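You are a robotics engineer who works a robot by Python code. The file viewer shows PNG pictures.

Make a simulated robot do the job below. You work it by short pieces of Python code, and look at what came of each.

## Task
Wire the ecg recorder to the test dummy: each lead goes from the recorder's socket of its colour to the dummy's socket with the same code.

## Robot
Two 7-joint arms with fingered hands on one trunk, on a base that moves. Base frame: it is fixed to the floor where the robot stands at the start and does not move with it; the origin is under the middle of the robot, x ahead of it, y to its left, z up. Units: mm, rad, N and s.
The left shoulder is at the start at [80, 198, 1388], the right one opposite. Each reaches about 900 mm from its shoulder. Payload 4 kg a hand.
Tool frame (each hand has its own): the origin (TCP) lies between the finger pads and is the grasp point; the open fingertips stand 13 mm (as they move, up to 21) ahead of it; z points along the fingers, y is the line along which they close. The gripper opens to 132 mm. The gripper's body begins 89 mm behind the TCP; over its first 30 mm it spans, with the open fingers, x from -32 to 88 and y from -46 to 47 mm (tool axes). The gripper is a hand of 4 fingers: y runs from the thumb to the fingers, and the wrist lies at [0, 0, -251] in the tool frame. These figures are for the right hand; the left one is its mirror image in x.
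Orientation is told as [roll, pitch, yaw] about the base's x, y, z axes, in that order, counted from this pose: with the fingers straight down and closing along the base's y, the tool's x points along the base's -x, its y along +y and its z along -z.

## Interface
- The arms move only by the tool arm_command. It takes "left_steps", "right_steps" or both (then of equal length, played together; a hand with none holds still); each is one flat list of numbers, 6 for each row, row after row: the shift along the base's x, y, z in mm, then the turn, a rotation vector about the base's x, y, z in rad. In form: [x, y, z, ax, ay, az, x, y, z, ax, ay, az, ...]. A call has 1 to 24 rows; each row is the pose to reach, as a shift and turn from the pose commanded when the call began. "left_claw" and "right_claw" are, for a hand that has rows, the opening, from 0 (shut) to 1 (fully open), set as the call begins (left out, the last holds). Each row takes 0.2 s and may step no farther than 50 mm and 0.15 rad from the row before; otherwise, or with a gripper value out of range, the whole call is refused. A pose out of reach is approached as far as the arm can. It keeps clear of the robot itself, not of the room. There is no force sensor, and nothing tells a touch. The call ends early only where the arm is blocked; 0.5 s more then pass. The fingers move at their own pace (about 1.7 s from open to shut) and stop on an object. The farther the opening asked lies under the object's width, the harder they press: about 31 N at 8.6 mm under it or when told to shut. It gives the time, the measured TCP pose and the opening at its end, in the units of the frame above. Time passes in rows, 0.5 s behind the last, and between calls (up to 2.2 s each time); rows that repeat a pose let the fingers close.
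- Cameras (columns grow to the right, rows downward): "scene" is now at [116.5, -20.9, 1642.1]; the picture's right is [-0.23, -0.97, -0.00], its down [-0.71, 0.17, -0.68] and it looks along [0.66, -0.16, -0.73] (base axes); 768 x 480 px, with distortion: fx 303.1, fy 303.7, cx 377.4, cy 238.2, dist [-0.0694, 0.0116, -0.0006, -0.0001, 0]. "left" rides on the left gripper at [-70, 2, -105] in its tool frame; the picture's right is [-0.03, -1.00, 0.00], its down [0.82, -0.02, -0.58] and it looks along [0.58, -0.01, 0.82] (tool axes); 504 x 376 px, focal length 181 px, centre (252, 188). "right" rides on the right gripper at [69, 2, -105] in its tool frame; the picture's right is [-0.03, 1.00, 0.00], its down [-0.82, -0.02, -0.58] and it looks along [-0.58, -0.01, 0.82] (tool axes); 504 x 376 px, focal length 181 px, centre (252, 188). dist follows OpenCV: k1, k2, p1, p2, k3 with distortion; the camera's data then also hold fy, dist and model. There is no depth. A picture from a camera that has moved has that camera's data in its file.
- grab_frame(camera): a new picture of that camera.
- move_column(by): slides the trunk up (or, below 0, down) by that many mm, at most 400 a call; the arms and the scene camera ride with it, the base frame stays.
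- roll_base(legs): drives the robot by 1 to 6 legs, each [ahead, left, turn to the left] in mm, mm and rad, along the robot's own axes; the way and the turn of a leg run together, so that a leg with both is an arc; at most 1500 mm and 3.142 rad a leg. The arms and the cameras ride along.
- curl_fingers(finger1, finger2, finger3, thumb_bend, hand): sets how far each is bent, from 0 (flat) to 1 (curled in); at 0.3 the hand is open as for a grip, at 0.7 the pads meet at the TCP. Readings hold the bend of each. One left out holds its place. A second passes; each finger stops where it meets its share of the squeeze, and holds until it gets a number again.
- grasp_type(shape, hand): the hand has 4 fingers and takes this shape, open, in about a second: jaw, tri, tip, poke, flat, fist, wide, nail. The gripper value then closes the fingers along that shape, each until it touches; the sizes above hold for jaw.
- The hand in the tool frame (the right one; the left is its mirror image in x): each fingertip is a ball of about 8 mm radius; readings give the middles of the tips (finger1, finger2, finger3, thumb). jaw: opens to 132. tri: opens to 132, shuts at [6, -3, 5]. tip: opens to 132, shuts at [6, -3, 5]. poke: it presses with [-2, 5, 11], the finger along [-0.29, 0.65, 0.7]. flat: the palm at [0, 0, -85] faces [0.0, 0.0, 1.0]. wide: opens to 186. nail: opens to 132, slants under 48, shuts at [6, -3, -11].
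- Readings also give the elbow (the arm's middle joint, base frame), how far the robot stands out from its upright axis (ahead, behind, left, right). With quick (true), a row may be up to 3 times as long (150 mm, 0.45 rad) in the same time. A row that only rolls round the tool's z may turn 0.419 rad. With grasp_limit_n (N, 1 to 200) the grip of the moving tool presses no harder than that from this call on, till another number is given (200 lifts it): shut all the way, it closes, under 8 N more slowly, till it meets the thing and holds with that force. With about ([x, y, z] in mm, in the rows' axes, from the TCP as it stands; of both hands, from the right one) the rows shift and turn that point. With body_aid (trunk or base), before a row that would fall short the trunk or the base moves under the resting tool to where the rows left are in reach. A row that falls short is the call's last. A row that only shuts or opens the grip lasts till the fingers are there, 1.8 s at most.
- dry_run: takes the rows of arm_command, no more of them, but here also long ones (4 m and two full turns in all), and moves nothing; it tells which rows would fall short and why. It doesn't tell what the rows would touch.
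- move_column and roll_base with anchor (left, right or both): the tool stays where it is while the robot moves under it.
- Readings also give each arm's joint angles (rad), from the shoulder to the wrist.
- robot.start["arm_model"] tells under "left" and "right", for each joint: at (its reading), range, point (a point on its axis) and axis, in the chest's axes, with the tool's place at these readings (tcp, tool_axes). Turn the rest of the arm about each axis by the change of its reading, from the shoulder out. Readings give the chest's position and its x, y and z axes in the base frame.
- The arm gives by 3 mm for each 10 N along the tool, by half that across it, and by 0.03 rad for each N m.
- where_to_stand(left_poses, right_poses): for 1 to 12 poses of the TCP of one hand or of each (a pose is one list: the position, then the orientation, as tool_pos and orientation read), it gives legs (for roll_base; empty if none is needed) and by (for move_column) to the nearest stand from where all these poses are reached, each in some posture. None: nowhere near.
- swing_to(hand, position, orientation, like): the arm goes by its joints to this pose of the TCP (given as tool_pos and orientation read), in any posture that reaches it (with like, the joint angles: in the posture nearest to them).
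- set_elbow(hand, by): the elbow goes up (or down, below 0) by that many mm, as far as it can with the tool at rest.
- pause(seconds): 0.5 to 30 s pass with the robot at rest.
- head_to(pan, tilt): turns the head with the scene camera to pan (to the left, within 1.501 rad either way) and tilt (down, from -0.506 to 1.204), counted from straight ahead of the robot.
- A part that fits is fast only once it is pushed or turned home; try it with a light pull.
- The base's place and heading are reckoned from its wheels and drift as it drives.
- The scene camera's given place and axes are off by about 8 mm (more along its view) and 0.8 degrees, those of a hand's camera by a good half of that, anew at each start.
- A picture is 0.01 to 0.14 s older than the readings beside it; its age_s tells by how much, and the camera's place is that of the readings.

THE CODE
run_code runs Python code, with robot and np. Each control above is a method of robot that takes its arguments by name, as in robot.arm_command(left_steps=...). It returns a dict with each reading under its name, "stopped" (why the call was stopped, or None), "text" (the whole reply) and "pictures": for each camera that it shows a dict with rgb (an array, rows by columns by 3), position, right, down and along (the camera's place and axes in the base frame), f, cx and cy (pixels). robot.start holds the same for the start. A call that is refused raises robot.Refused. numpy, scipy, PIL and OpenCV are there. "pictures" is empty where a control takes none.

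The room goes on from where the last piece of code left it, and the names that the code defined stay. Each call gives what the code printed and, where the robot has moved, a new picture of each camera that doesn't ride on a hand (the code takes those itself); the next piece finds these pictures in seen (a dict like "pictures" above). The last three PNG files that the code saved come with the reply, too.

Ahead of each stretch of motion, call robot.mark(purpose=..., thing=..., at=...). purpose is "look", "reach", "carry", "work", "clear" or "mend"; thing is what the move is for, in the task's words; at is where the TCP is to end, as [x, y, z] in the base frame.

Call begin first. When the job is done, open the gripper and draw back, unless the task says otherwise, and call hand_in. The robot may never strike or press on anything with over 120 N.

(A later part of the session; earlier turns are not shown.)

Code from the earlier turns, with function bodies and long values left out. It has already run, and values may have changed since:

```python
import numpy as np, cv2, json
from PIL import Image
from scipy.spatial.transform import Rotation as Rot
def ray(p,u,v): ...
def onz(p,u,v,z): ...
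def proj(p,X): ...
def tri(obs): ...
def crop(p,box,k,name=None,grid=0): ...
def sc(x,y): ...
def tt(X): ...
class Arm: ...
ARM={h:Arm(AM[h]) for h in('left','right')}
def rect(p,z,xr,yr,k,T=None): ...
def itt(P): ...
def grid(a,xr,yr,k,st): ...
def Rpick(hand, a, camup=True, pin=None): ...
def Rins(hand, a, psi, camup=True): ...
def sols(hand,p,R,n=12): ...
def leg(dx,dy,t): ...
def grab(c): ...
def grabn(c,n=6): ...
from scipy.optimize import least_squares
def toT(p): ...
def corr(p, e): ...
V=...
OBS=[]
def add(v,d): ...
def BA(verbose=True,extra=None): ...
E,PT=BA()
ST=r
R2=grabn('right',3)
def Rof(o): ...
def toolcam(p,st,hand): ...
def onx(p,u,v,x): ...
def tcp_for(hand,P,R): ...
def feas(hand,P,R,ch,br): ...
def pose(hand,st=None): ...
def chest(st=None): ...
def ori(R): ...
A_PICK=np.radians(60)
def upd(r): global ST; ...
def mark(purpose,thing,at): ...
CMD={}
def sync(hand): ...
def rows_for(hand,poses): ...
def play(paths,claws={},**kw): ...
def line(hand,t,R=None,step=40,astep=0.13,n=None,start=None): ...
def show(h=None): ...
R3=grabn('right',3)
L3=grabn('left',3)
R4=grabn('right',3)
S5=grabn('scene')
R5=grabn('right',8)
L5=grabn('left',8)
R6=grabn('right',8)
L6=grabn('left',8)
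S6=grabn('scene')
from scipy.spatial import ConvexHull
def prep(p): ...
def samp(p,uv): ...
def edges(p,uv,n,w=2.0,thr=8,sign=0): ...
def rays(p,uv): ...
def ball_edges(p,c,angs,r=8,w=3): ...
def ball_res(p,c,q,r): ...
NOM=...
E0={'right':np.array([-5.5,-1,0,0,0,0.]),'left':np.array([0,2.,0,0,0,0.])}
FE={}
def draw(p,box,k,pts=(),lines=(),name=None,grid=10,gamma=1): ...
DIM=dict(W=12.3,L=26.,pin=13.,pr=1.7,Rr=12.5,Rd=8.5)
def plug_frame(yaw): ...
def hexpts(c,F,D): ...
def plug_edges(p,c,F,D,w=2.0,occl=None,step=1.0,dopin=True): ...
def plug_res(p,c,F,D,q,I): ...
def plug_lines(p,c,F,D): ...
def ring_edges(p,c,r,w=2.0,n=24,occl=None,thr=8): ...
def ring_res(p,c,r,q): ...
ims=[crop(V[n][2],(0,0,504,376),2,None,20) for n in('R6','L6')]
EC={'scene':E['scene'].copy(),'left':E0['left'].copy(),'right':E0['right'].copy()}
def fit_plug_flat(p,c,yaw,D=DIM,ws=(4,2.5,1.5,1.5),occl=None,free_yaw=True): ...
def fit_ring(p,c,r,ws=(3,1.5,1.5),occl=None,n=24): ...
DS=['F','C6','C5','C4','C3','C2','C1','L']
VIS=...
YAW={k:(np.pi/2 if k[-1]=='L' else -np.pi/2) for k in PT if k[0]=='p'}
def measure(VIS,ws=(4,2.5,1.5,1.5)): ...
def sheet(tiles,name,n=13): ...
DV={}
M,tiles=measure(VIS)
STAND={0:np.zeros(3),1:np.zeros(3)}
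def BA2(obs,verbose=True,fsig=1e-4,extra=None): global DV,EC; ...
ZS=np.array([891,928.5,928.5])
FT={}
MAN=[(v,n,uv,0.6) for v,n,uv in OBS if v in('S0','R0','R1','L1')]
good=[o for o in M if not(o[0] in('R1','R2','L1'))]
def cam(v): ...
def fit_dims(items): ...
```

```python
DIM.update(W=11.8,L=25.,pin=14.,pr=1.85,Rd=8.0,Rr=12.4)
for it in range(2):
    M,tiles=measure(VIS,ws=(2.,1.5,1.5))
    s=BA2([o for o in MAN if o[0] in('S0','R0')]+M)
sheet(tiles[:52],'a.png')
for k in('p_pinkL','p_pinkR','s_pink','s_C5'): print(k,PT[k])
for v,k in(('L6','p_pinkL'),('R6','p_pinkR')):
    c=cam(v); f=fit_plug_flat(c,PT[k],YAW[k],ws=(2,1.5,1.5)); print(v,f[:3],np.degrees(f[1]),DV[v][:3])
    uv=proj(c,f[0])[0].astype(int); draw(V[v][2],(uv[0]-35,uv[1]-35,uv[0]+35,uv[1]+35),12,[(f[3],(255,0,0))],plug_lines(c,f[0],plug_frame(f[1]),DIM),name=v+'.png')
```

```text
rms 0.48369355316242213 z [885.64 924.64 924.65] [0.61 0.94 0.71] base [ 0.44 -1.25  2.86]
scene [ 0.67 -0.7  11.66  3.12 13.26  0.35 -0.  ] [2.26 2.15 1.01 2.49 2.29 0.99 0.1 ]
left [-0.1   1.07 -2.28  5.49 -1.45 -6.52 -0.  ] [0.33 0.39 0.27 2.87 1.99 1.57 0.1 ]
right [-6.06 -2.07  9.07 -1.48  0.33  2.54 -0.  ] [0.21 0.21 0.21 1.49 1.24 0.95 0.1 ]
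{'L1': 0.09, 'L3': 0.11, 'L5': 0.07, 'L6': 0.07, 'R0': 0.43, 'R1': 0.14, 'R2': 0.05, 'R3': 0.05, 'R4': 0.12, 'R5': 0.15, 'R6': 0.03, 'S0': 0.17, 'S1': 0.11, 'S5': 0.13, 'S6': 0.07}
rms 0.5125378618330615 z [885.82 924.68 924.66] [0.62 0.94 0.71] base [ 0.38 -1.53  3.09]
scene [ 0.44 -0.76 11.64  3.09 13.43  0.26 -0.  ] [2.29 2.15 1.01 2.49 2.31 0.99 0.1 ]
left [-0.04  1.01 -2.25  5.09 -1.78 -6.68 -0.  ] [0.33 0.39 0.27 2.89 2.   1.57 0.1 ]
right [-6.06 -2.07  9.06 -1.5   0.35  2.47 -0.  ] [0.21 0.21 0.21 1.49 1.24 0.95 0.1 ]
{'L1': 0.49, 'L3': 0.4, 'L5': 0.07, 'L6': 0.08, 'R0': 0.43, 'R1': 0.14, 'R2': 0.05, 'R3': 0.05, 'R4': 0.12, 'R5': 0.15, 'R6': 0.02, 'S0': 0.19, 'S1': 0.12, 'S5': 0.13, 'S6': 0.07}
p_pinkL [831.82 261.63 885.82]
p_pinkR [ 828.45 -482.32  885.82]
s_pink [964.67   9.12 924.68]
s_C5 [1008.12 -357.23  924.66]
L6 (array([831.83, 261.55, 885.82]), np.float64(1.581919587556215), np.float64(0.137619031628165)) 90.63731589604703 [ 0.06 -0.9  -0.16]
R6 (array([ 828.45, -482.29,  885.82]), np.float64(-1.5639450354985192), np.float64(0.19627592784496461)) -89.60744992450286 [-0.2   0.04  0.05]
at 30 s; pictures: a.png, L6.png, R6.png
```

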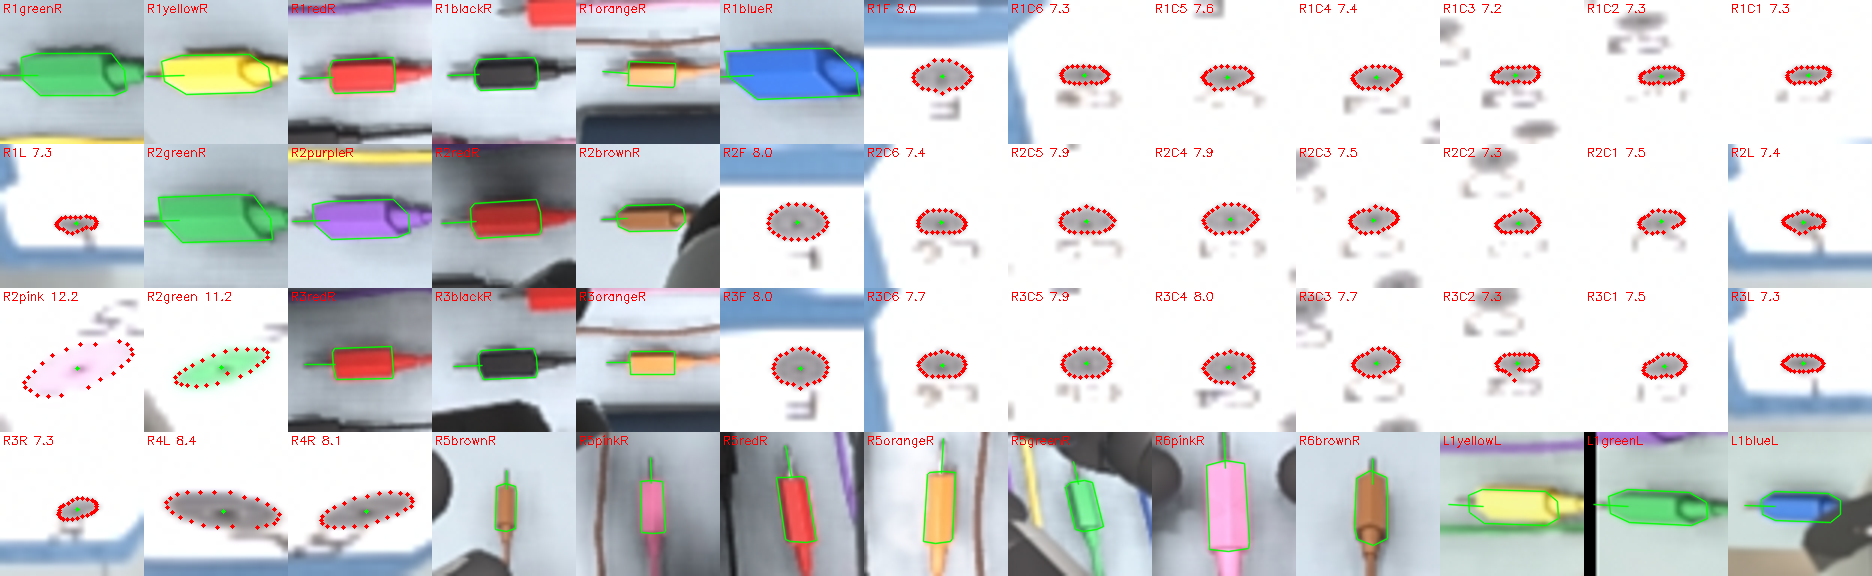

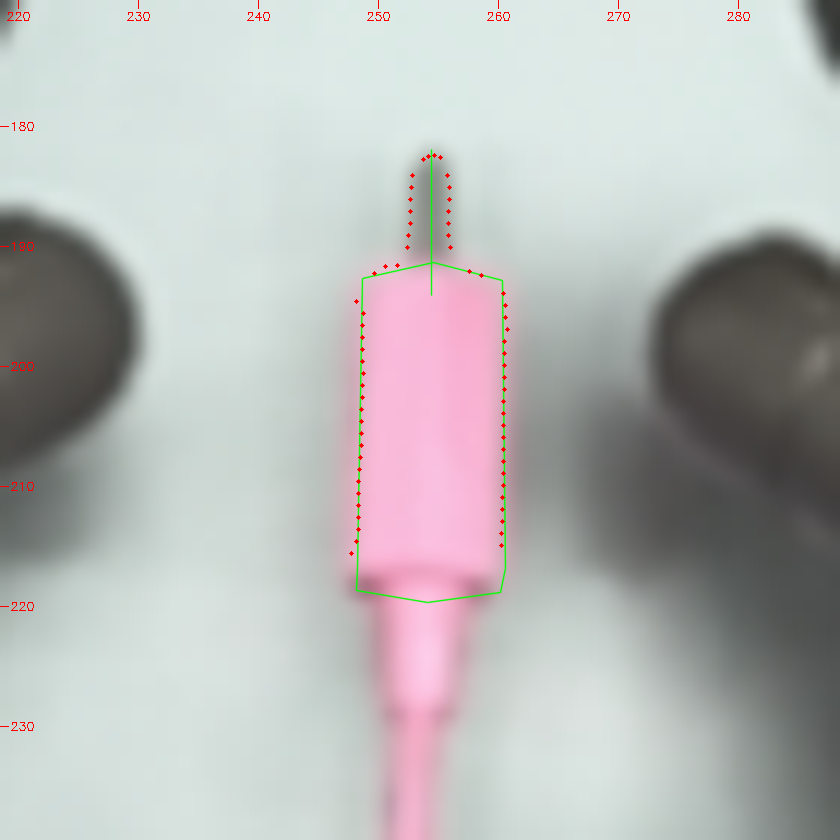

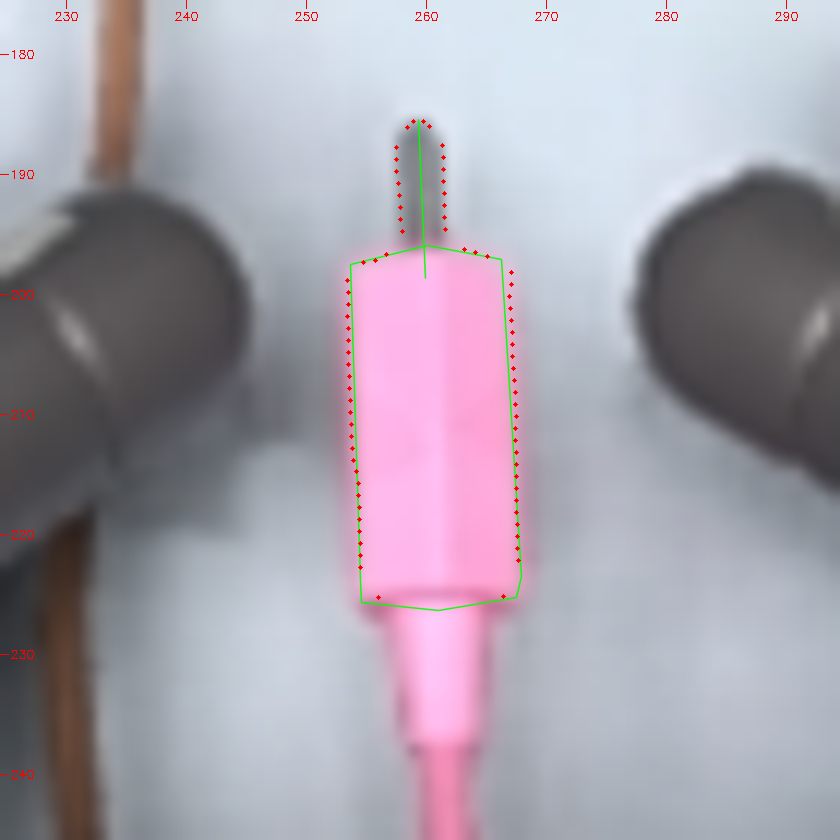

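```python
ZT=879.7
def pinchpt(hand): return np.array([-18 if hand=='right' else 18,0,5.])
def tcp_for(hand,P,R): return P-R@pinchpt(hand)
def look(hand,n=4):
    p=toT(grabn(hand,n)); prep(p); return corr(p,EC[hand])
def tiplook(hand,n=4,p=None):
    p=p or grabn(hand,n); return corr(dict(NOM[hand],rgb=p['rgb'],_sp=prep(p)),EC[hand])
mark('reach','plugs of the pink lead',PT['p_pinkL'])
for h in('left','right'): upd(robot.curl_fingers(finger2=0.643,finger3=0.643,hand=h))
paths={}
for hand in('left','right'):
    k='p_pink'+hand[0].upper(); e=plug_frame(YAW[k])[:,0]; R=Rpick(hand,A_PICK,pin=e)
    P=PT[k]-4.5*e; P[2]=ZT+8-0.3
    if hand=='right': P[0]-=0.7
    t=tcp_for(hand,P,R); a_=line(hand,t+[0,0,14],R,n=2); paths[hand]=a_+line(hand,t,R,n=4,start=a_[-1])
play(paths); show()
cl,cr=look('left'),look('right')
Image.fromarray(np.hstack([crop(cl,(195,150,315,240),8,None,10),crop(cr,(200,150,320,240),8,None,10)])).save('a.png')
for hand,c in(('left',cl),('right',cr)):
    k='p_pink'+hand[0].upper(); f=fit_plug_flat(c,PT[k],YAW[k],ws=(3,2,1.5)); t,R=pose(hand); print(f[0],np.degrees(f[1]),[t+R@x for x in np.array(ST[hand+'_fingertips'])[1:3]],c['position'],t+R@corr(NOM[hand],EC[hand])['position'])
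```

```text
left t [830.45 260.85 906.5 ] err [-1.37 -0.95  1.01] [ 0.8  -0.5   0.34] q [-0.113, -0.171, 1.134, 0.351, -0.44, -1.873, -2.262] 
   w 40.3 [0.62, 0.64, 0.64, 0.4] [[-17.9, 27.1, -11.5], [18.2, 17.4, 5.4], [17.8, -18.2, 4.4], [-17.6, -27.7, -11.0]]
right t [ 828.08 -482.62  907.4 ] err [ 0.33 -0.13  1.91] [-4.81 -3.47 -0.73] q [-0.098, -0.178, 1.234, 0.202, -0.487, -1.803, -2.258] 
   w 40.5 [0.62, 0.64, 0.64, 0.4] [[18.5, 27.8, -10.1], [-17.5, 18.1, 5.4], [-18.1, -18.1, 4.9], [18.7, -27.6, -11.4]]
[832.21 262.34 885.82] 90.03678010909415 [array([813.06, 256.44, 888.03]), array([848.66, 255.78, 888.89])] [ 830.13  202.44 1021.02] [ 828.75  203.06 1020.56]
[ 826.36 -482.88  885.82] -89.71892903908974 [array([ 810.05, -478.61,  889.46]), array([ 846.25, -477.91,  889.31])] [ 830.75 -431.57 1013.21] [ 832.3  -432.01 1012.42]
at 33 s; pictures: scene, a.png
```

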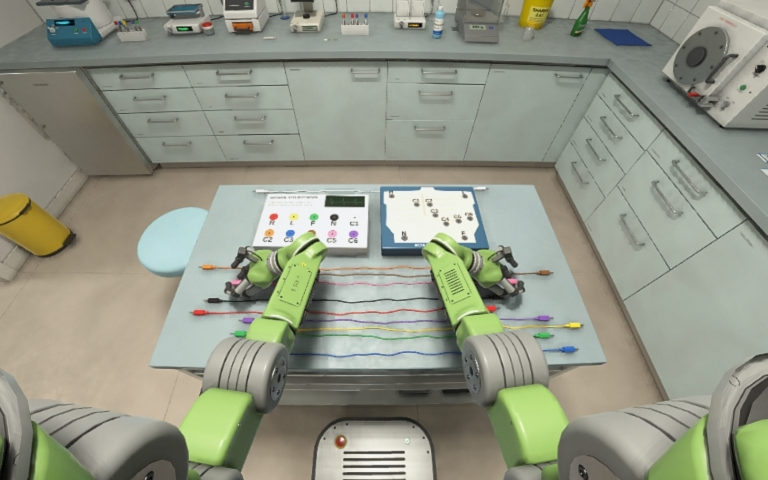

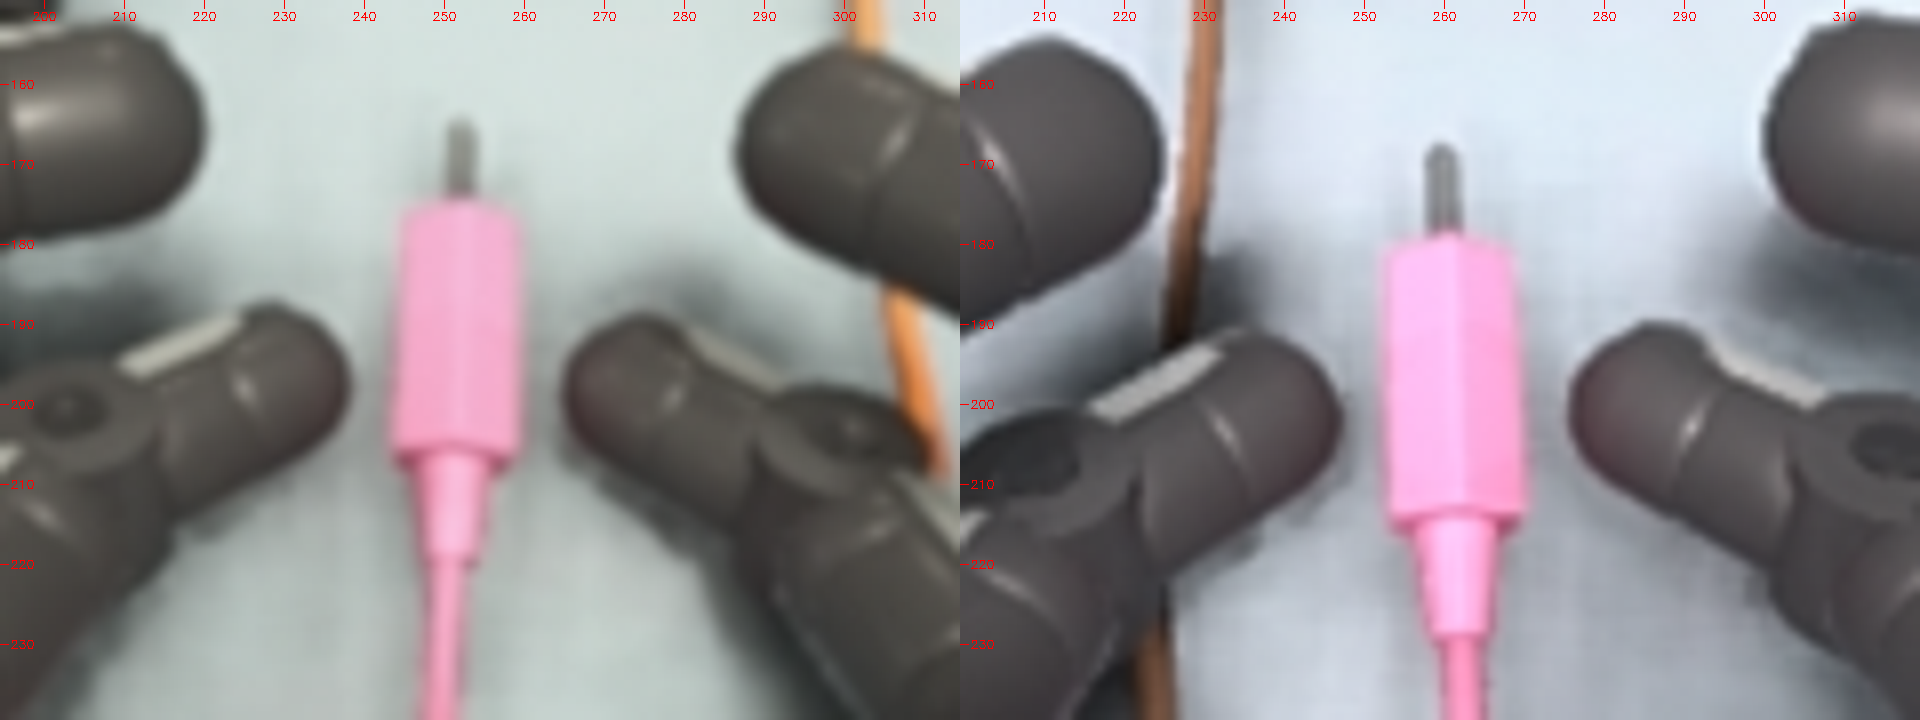

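```python
G0={h:tiplook(h) for h in('left','right')}
for h in('left','right'): upd(robot.curl_fingers(finger2=0.71,finger3=0.71,hand=h))
show()
cl,cr=look('left'),look('right')
Image.fromarray(np.hstack([crop(cl,(195,150,315,240),8,None,10),crop(cr,(200,150,320,240),8,None,10)])).save('a.png')
```

```text
left t [832.1  261.22 908.2 ] err [ 0.29 -0.58  2.71] [ 0.8  -0.5   0.34] q [-0.113, -0.166, 1.133, 0.349, -0.44, -1.874, -2.262] 
   w 40.3 [0.62, 0.65, 0.65, 0.44] [[-17.9, 27.1, -11.5], [17.3, 14.8, 6.6], [18.7, -15.5, 7.1], [-17.6, -27.7, -11.0]]
right t [ 828.15 -481.99  907.6 ] err [0.4  0.5  2.11] [-1.81 -1.99 -4.33] q [-0.098, -0.173, 1.232, 0.201, -0.483, -1.805, -2.258] 
   w 41.5 [0.62, 0.66, 0.66, 0.44] [[18.5, 27.8, -10.1], [-17.6, 13.6, 6.8], [-17.7, -13.8, 7.6], [17.8, -29.5, -10.8]]
at 36 s; pictures: scene, a.png
```

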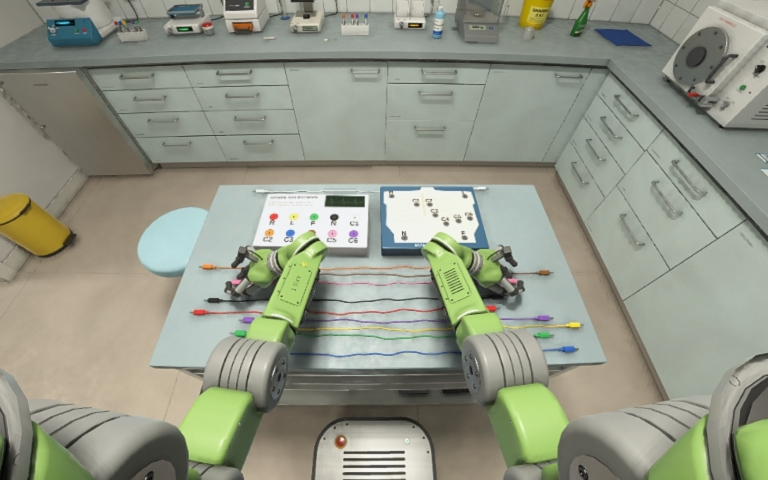

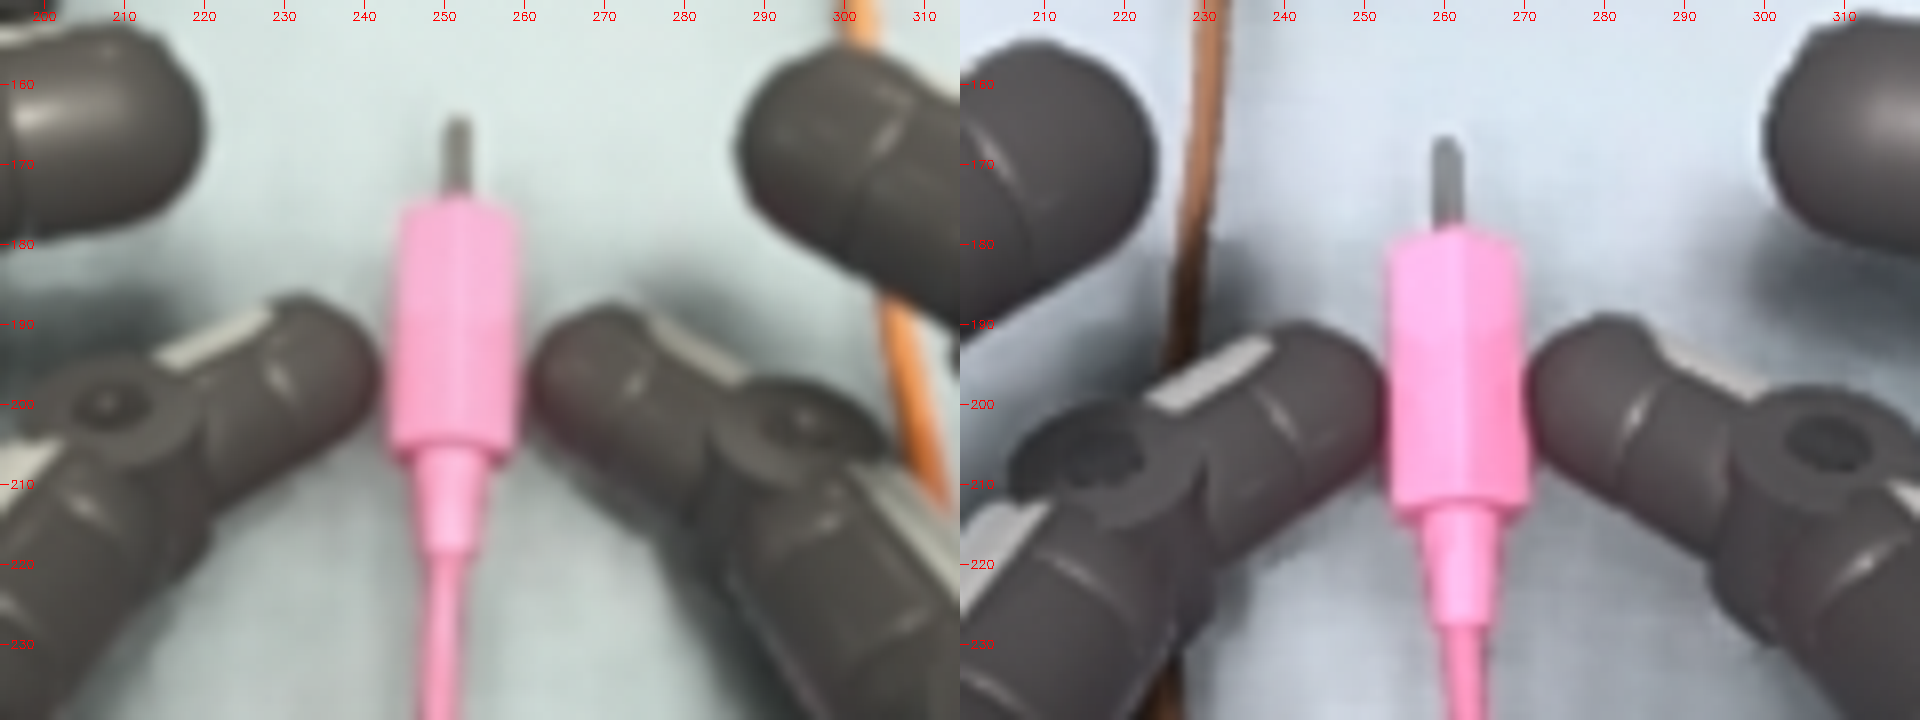

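```python
mark('carry','pink lead',PT['s_pink'])
paths={h:line(h,CMD[h][0]+[0,0,2.5],n=4) for h in('left','right')}
play(paths); show()
cl,cr=look('left'),look('right')
Image.fromarray(np.hstack([crop(cl,(195,150,315,240),8,None,10),crop(cr,(200,150,320,240),8,None,10)])).save('a.png')
```

```text
left t [831.2  262.05 907.6 ] err [-0.62  0.24 -0.39] [ 0.81  3.   -0.6 ] q [-0.113, -0.175, 1.145, 0.354, -0.436, -1.881, -2.269] 
   w 40.3 [0.62, 0.64, 0.65, 0.44] [[-17.9, 27.1, -11.5], [18.0, 16.6, 6.5], [18.2, -15.0, 6.9], [-17.6, -27.7, -11.0]]
right t [ 828.1  -483.13  908.5 ] err [ 0.34 -0.64  0.51] [-4.81 -2.48  1.54] q [-0.098, -0.19, 1.243, 0.223, -0.478, -1.815, -2.269] 
   w 41.5 [0.62, 0.63, 0.68, 0.44] [[18.5, 27.8, -10.1], [-17.4, 17.1, 9.3], [-18.5, -10.4, 8.8], [17.8, -29.5, -10.8]]
at 38 s; pictures: scene, a.png
```

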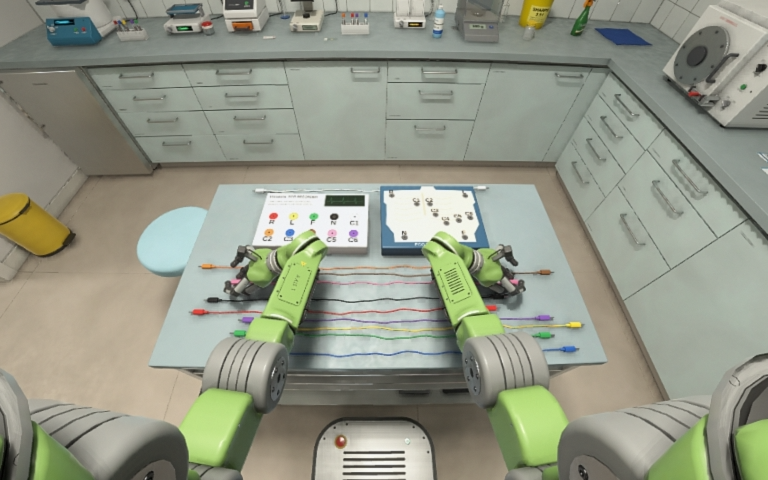

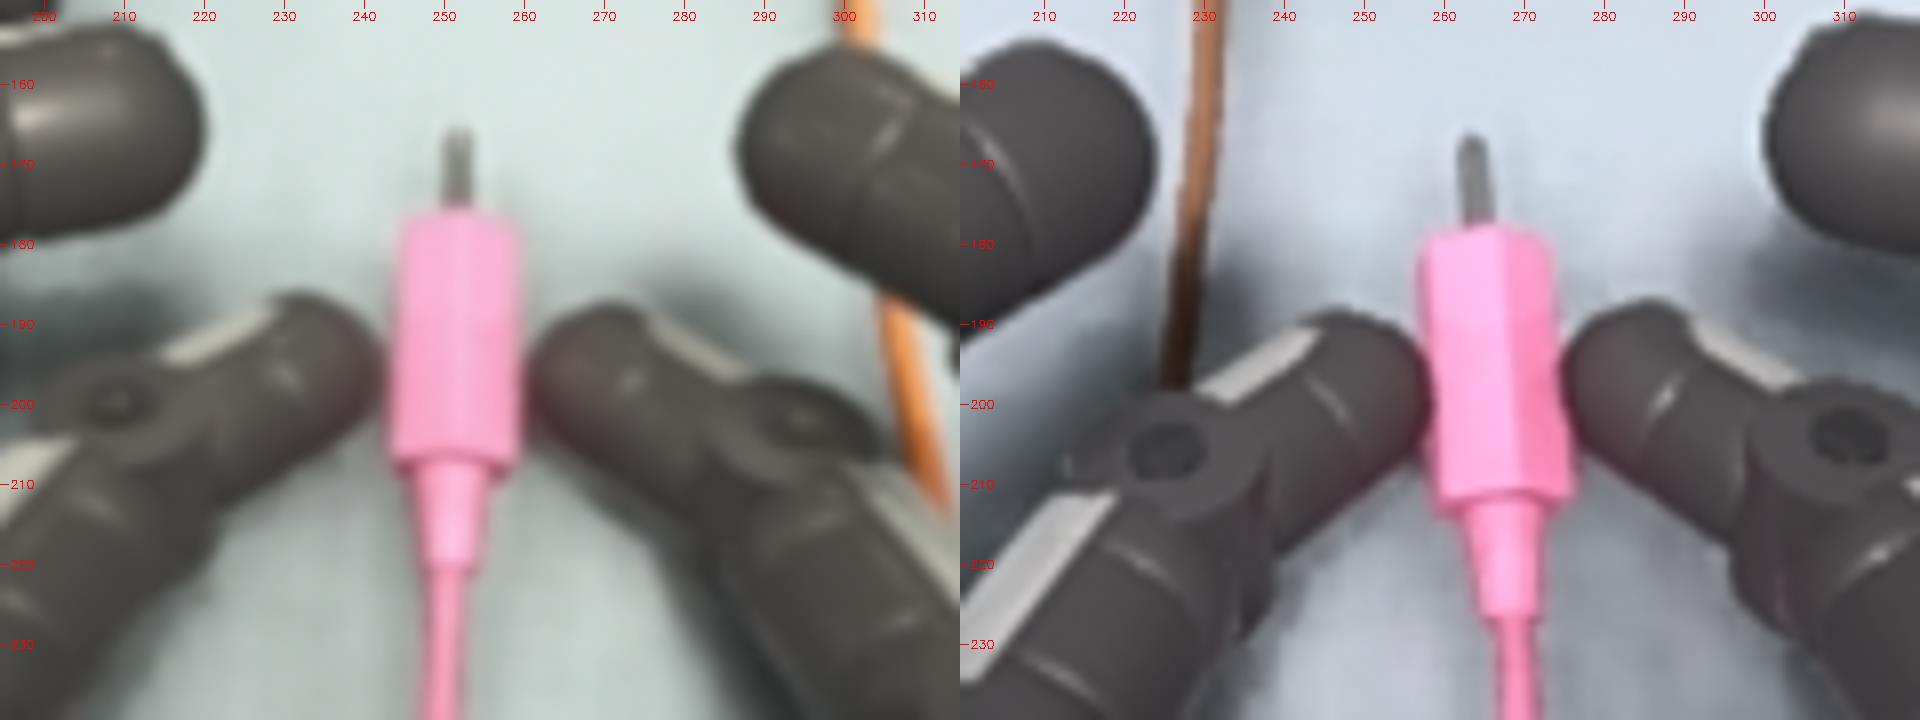

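```python
mark('mend','left plug of the pink lead',CMD['left'][0])
upd(robot.curl_fingers(finger2=0.71,finger3=0.71,hand='left'))
show()
cl,cr=look('left'),look('right')
Image.fromarray(np.hstack([crop(cl,(195,150,315,240),8,None,10),crop(cr,(200,150,320,240),8,None,10)])).save('a.png')
```

```text
left t [831.04 262.32 907.1 ] err [-0.78  0.51 -0.89] [ 0.81  3.   -0.6 ] q [-0.113, -0.175, 1.145, 0.354, -0.436, -1.881, -2.269] 
   w 40.2 [0.62, 0.67, 0.67, 0.43] [[-17.9, 27.1, -11.5], [18.1, 13.1, 5.8], [18.3, -11.7, 5.8], [-17.6, -27.7, -11.0]]
right t [ 828.08 -483.03  908.7 ] err [ 0.32 -0.54  0.71] [-4.81 -2.48 -0.46] q [-0.098, -0.19, 1.243, 0.223, -0.478, -1.815, -2.269] 
   w 41.5 [0.62, 0.62, 0.69, 0.44] [[18.5, 27.8, -10.1], [-18.1, 17.9, 8.8], [-18.1, -8.1, 8.9], [17.8, -29.5, -10.8]]
at 39 s; pictures: scene, a.png
```

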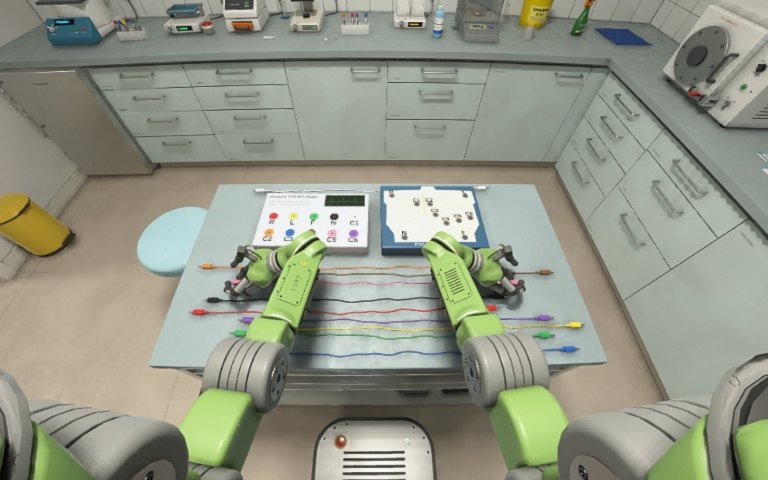

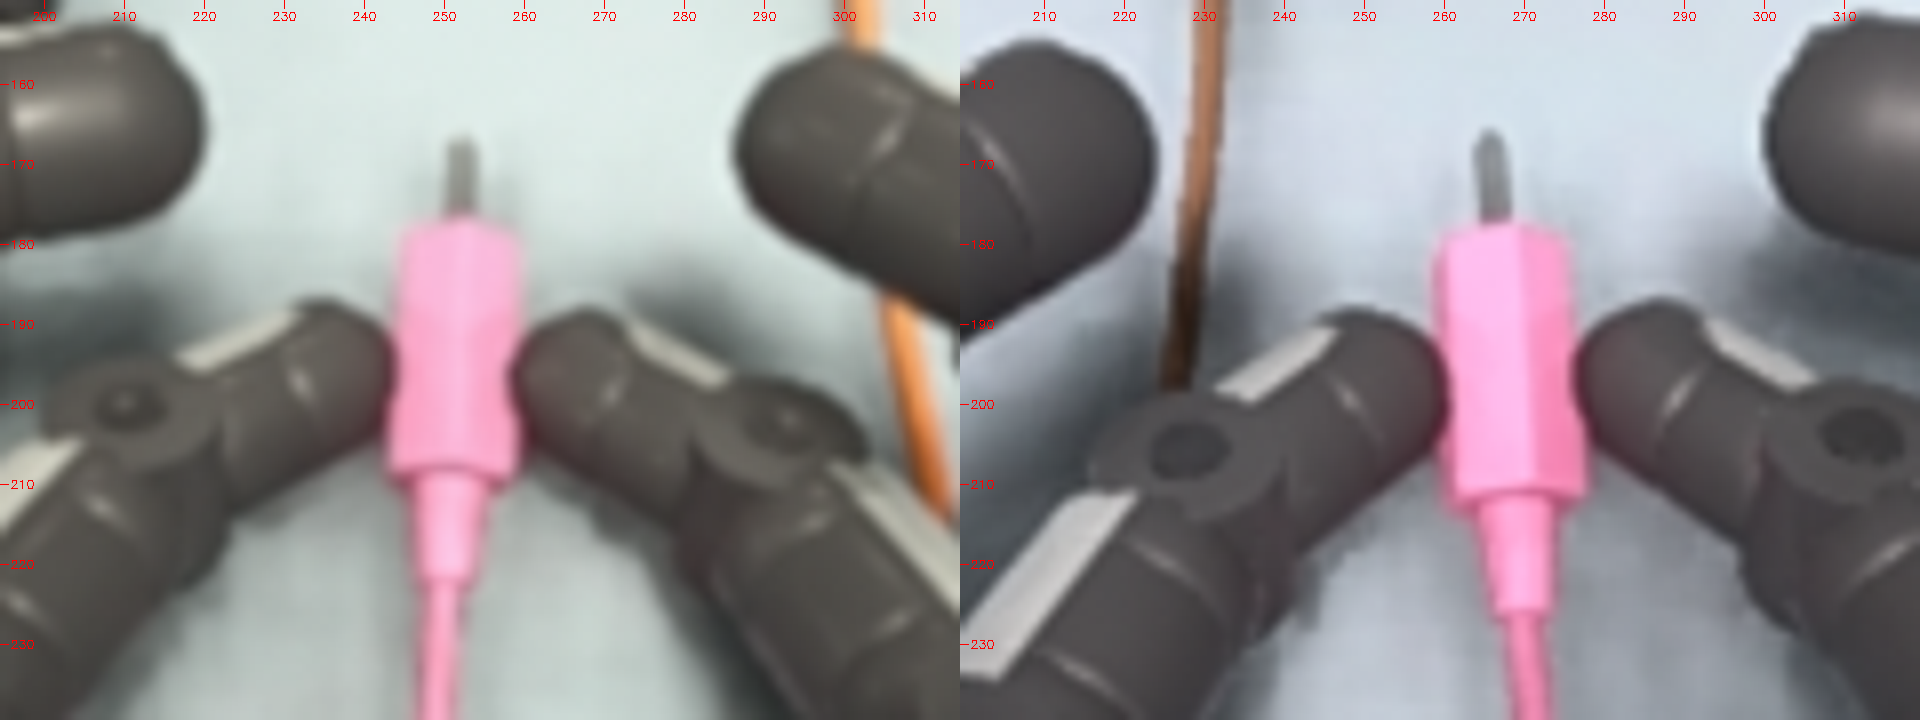

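```python
mark('carry','pink lead',PT['s_pink'])
paths={}
for h,sg in(('left',-1),('right',1)):
    a_=line(h,CMD[h][0]+[0,0,10],n=2); paths[h]=a_+line(h,CMD[h][0]+[0,sg*4,45],n=2,start=a_[-1])
play(paths); show()
cl,cr=look('left'),look('right')
Image.fromarray(np.hstack([crop(cl,(195,150,315,270),8,None,10),crop(cr,(200,150,320,270),8,None,10)])).save('a.png')
Sx=grabn('scene'); crop(Sx,(190,220,580,330),5,'b.png',10);
```

```text
left t [831.04 258.22 953.5 ] err [-0.78  0.41  0.51] [-0.19  1.5  -2.2 ] q [-0.12, -0.262, 1.293, 0.407, -0.389, -1.97, -2.318] 
   w 40.2 [0.62, 0.67, 0.67, 0.43] [[-17.9, 27.1, -11.5], [18.1, 13.1, 5.8], [18.3, -11.7, 5.8], [-17.6, -27.7, -11.0]]
right t [ 828.11 -477.28  952.1 ] err [ 0.36  1.21 -0.89] [-0.8 -1.5 -0.2] q [-0.106, -0.278, 1.363, 0.319, -0.422, -1.915, -2.328] 
   w 41.5 [0.62, 0.62, 0.68, 0.44] [[18.5, 27.8, -10.1], [-18.6, 18.0, 11.7], [-17.8, -7.5, 9.8], [17.8, -29.5, -10.8]]
at 41 s; pictures: scene, a.png, b.png
```

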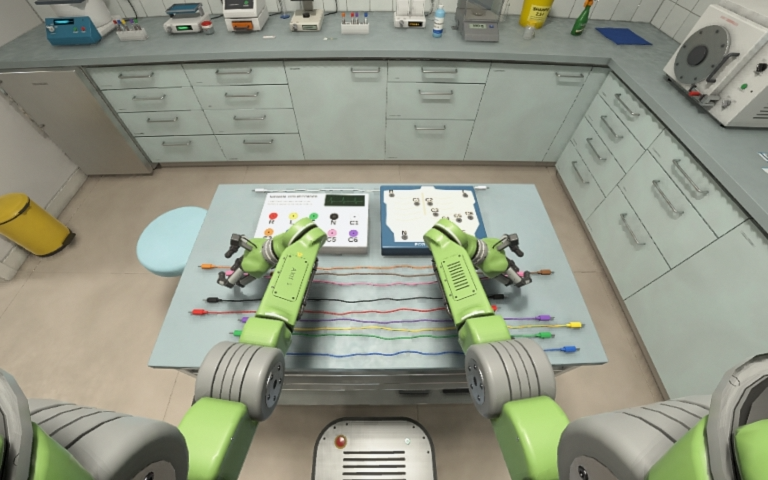

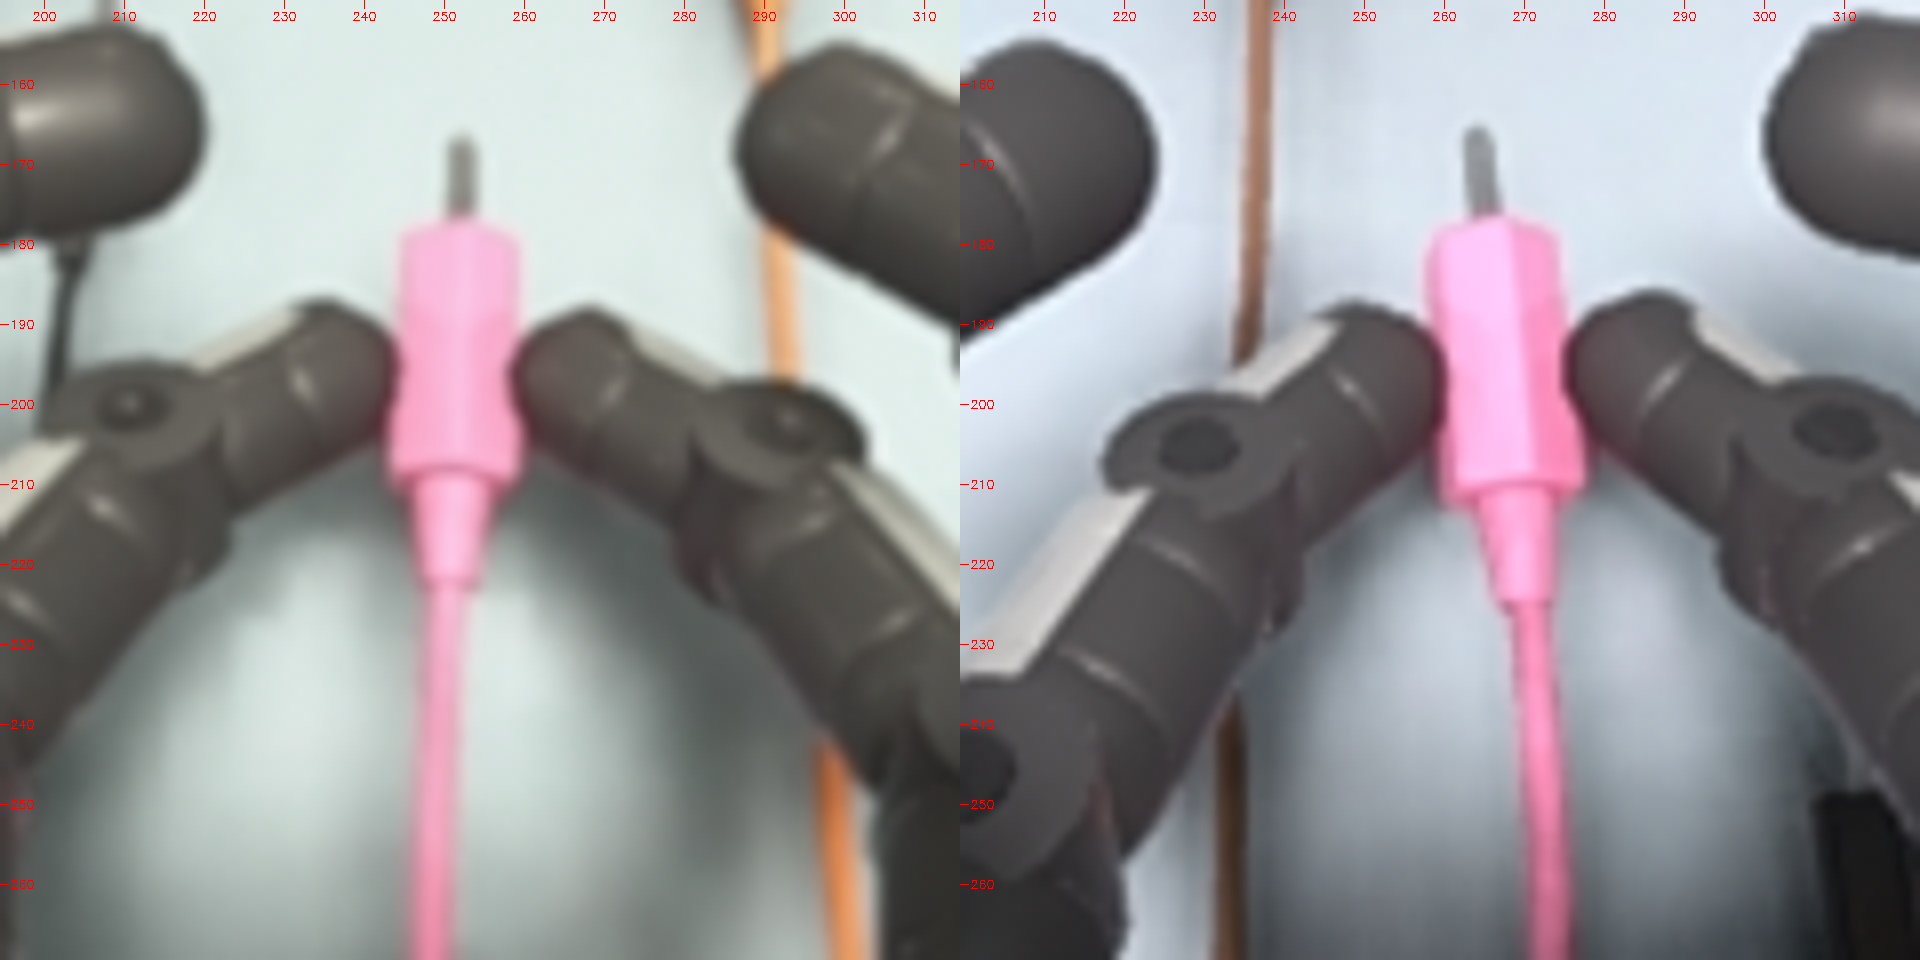

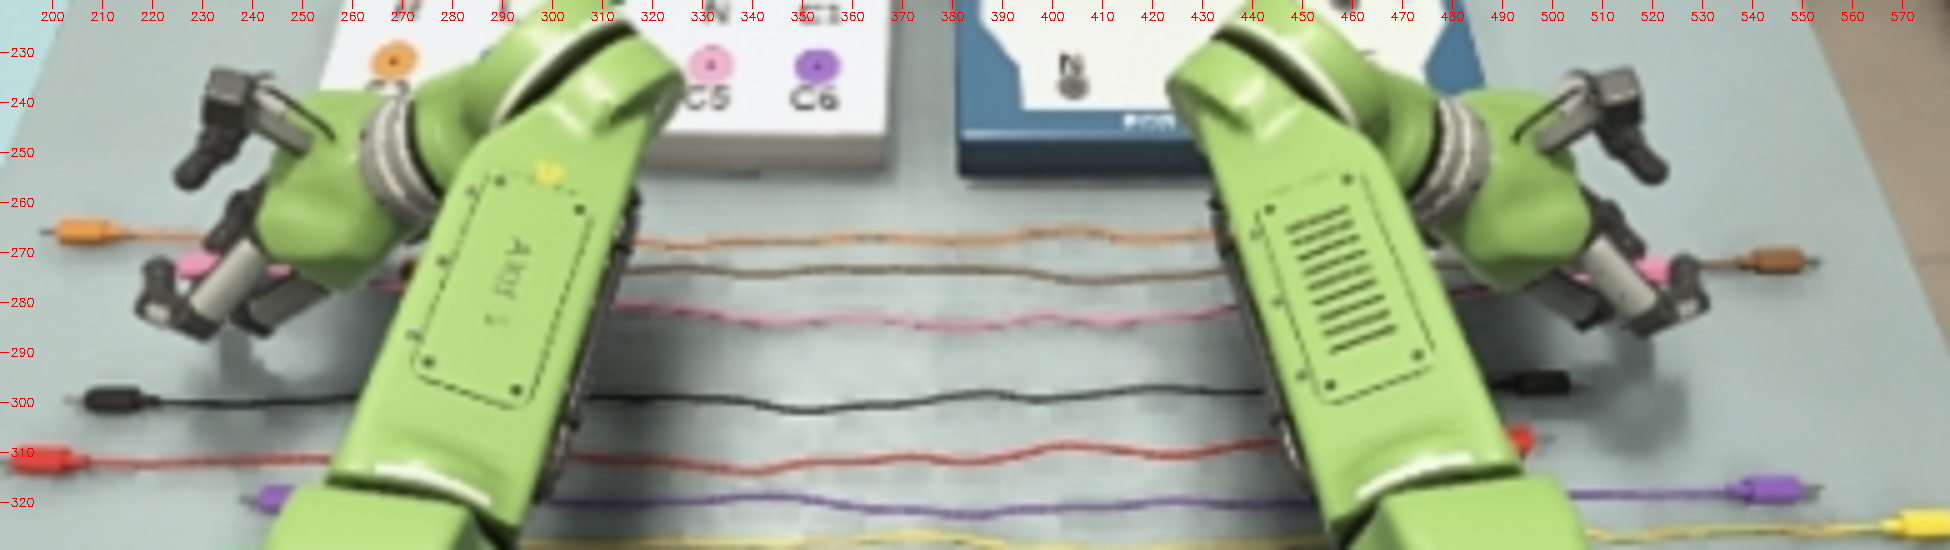

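```python
from scipy.interpolate import PchipInterpolator
def pinch_now(hand):
    t,R=CMD[hand]; return t+R@pinchpt(hand)
def spline_path(hand,Ps,fr,R1,n,ss=None):
    """pinch waypoints Ps (without start) and turn fractions fr"""
    R0_=CMD[hand][1]; P=np.vstack([pinch_now(hand)]+list(Ps)); fr=np.r_[0,fr]
    ss=np.linspace(0,1,len(P)) if ss is None else np.r_[0,ss]
    fp=PchipInterpolator(ss,P); ff=PchipInterpolator(ss,fr); rv=Rot.from_matrix(R1@R0_.T).as_rotvec(); out=[]
    for s in np.arange(1,n+1)/n:
        R=Rot.from_rotvec(rv*float(ff(s))).as_matrix()@R0_; out.append((tcp_for(hand,fp(s),R),R))
    return out
def check(paths,dry=True):
    c,Rc=chest(); W={}
    for h,p in paths.items():
        full=[CMD[h]]+p; ds=[np.linalg.norm(b[0]-a[0]) for a,b in zip(full,full[1:])]; da=[Rot.from_matrix(b[1]@a[1].T).magnitude() for a,b in zip(full,full[1:])]
        q=np.array(ST[h+'_joint angles']); worst=0; qs=[]
        for t,R in p:
            q,ep,er=ARM[h].ik(Rc.T@(t-c),Rc.T@R,q,margin=0.0); worst=max(worst,ep+300*er); qs.append(q)
        qs=np.array(qs); W[h]=np.array([t-251*R[:,2] for t,R in p])
        print(h,len(p),'max step %.0f %.3f'%(max(ds),max(da)),'ik worst %.1f'%worst,'q5-7 min',qs.min(0)[4:],'max',qs.max(0)[4:])
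    if len(W)==2:
        n=min(len(W['left']),len(W['right'])); print('wrist gap',np.linalg.norm(W['left'][:n]-W['right'][:n],axis=1).min())
    if dry:
        n=max(len(p) for p in paths.values())
        if n<=24: print(robot.dry_run(**{h+'_steps':rows_for(h,list(p)+[p[-1]]*(n-len(p))) for h,p in paths.items()})['text'])
PSI={'left':np.radians(-60),'right':np.radians(50)}
RI={h:Rins(h,A_PICK,PSI[h]) for h in PSI}
sl,sr=PT['s_pink'],PT['s_C5']
paths={'left':spline_path('left',[[845,238,1020],[880,140,1035],[900,25,1010],sl+[0,0,55]],[0.15,0.65,0.95,1],RI['left'],22),
       'right':spline_path('right',[[845,-462,1020],[880,-405,1035],[910,-350,1010],sr+[0,0,55]],[0.15,0.65,0.95,1],RI['right'],22)}
check(paths)
```

```text
left 22 max step 27 0.178 ik worst 0.3 q5-7 min [-0.36 -2.29 -2.38] max [ 1.04 -1.76 -2.03]
right 22 max step 24 0.184 ik worst 0.3 q5-7 min [-0.4  -2.21 -2.39] max [ 1.05 -1.71 -2.11]
wrist gap 303.4477915549764
every row is in reach
left fingertips at the last pose, as now bent (base frame): [[905.0, -174.0, 976.0], [931.0, -208.0, 979.0], [954.0, -200.0, 979.0], [958.0, -158.0, 976.0]]
right fingertips at the last pose, as now bent (base frame): [[857.0, -572.0, 975.0], [896.0, -554.0, 974.0], [912.0, -575.0, 975.0], [891.0, -617.0, 976.0]]
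at 41 s; pictures: scene
```

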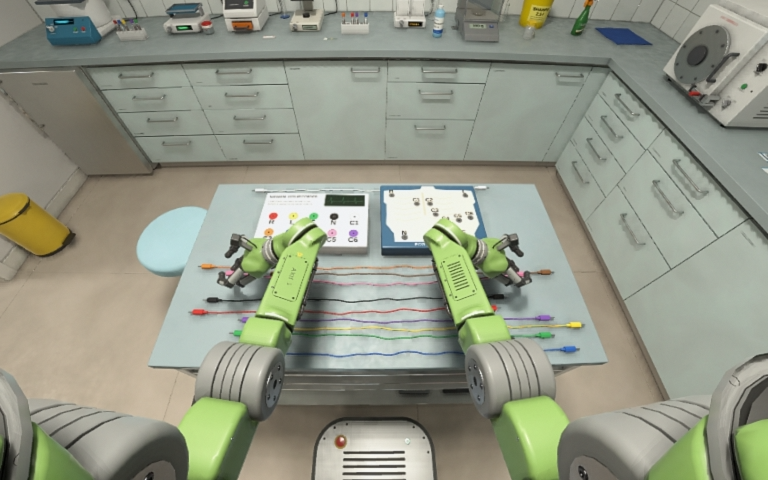

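```python
GL={h:tiplook(h) for h in('left','right')}
paths={'left':spline_path('left',[[845,238,1020],[880,140,1035],[900,25,1010],sl+[0,0,55]],[0.18,0.58,0.92,1],RI['left'],24),
       'right':spline_path('right',[[845,-462,1020],[880,-405,1035],[910,-350,1010],sr+[0,0,55]],[0.18,0.58,0.92,1],RI['right'],24)}
check(paths,False)
mark('carry','pink lead',paths['left'][-1][0])
play(paths); show()
cl,cr=look('left'),look('right')
def both(box=(150,60,360,270),k=4,name='a.png',rot=True,extra=None):
    ims=[]
    for c in (cl,cr):
        a=crop(c,box,k,None,20); ims.append(a)
    Image.fromarray(np.hstack(ims)).save(name)
both((140,20,370,280),4)
Sx=grabn('scene'); crop(Sx,(230,170,530,320),6,'b.png',10);
```

```text
left 24 max step 25 0.123 ik worst 0.4 q5-7 min [-0.35 -2.29 -2.38] max [ 1.03 -1.76 -2.01]
right 24 max step 22 0.127 ik worst 0.1 q5-7 min [-0.39 -2.21 -2.39] max [ 1.03 -1.7  -2.1 ]
wrist gap 307.5780235691436
left t [955.94  25.51 974.9 ] err [ 0.31  0.72 -0.11] [ 0.08  5.05 -2.89] q [0.093, 0.005, 1.14, 0.616, 1.058, -1.852, -2.086] 
   w 40.3 [0.62, 0.67, 0.67, 0.43] [[-17.9, 27.1, -11.5], [18.4, 11.9, 5.9], [18.3, -11.7, 5.8], [-17.6, -27.7, -11.0]]
right t [ 996.51 -371.3   974.8 ] err [ 0.02 -0.21 -0.19] [-4.85  2.93 -0.16] q [0.312, 0.288, 1.089, 0.232, 1.004, -1.702, -2.274] 
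   w 41.5 [0.62, 0.62, 0.68, 0.44] [[18.5, 27.8, -10.1], [-18.6, 18.0, 11.7], [-17.8, -7.5, 9.8], [17.8, -29.5, -10.8]]
at 46 s; pictures: scene, a.png, b.png
```

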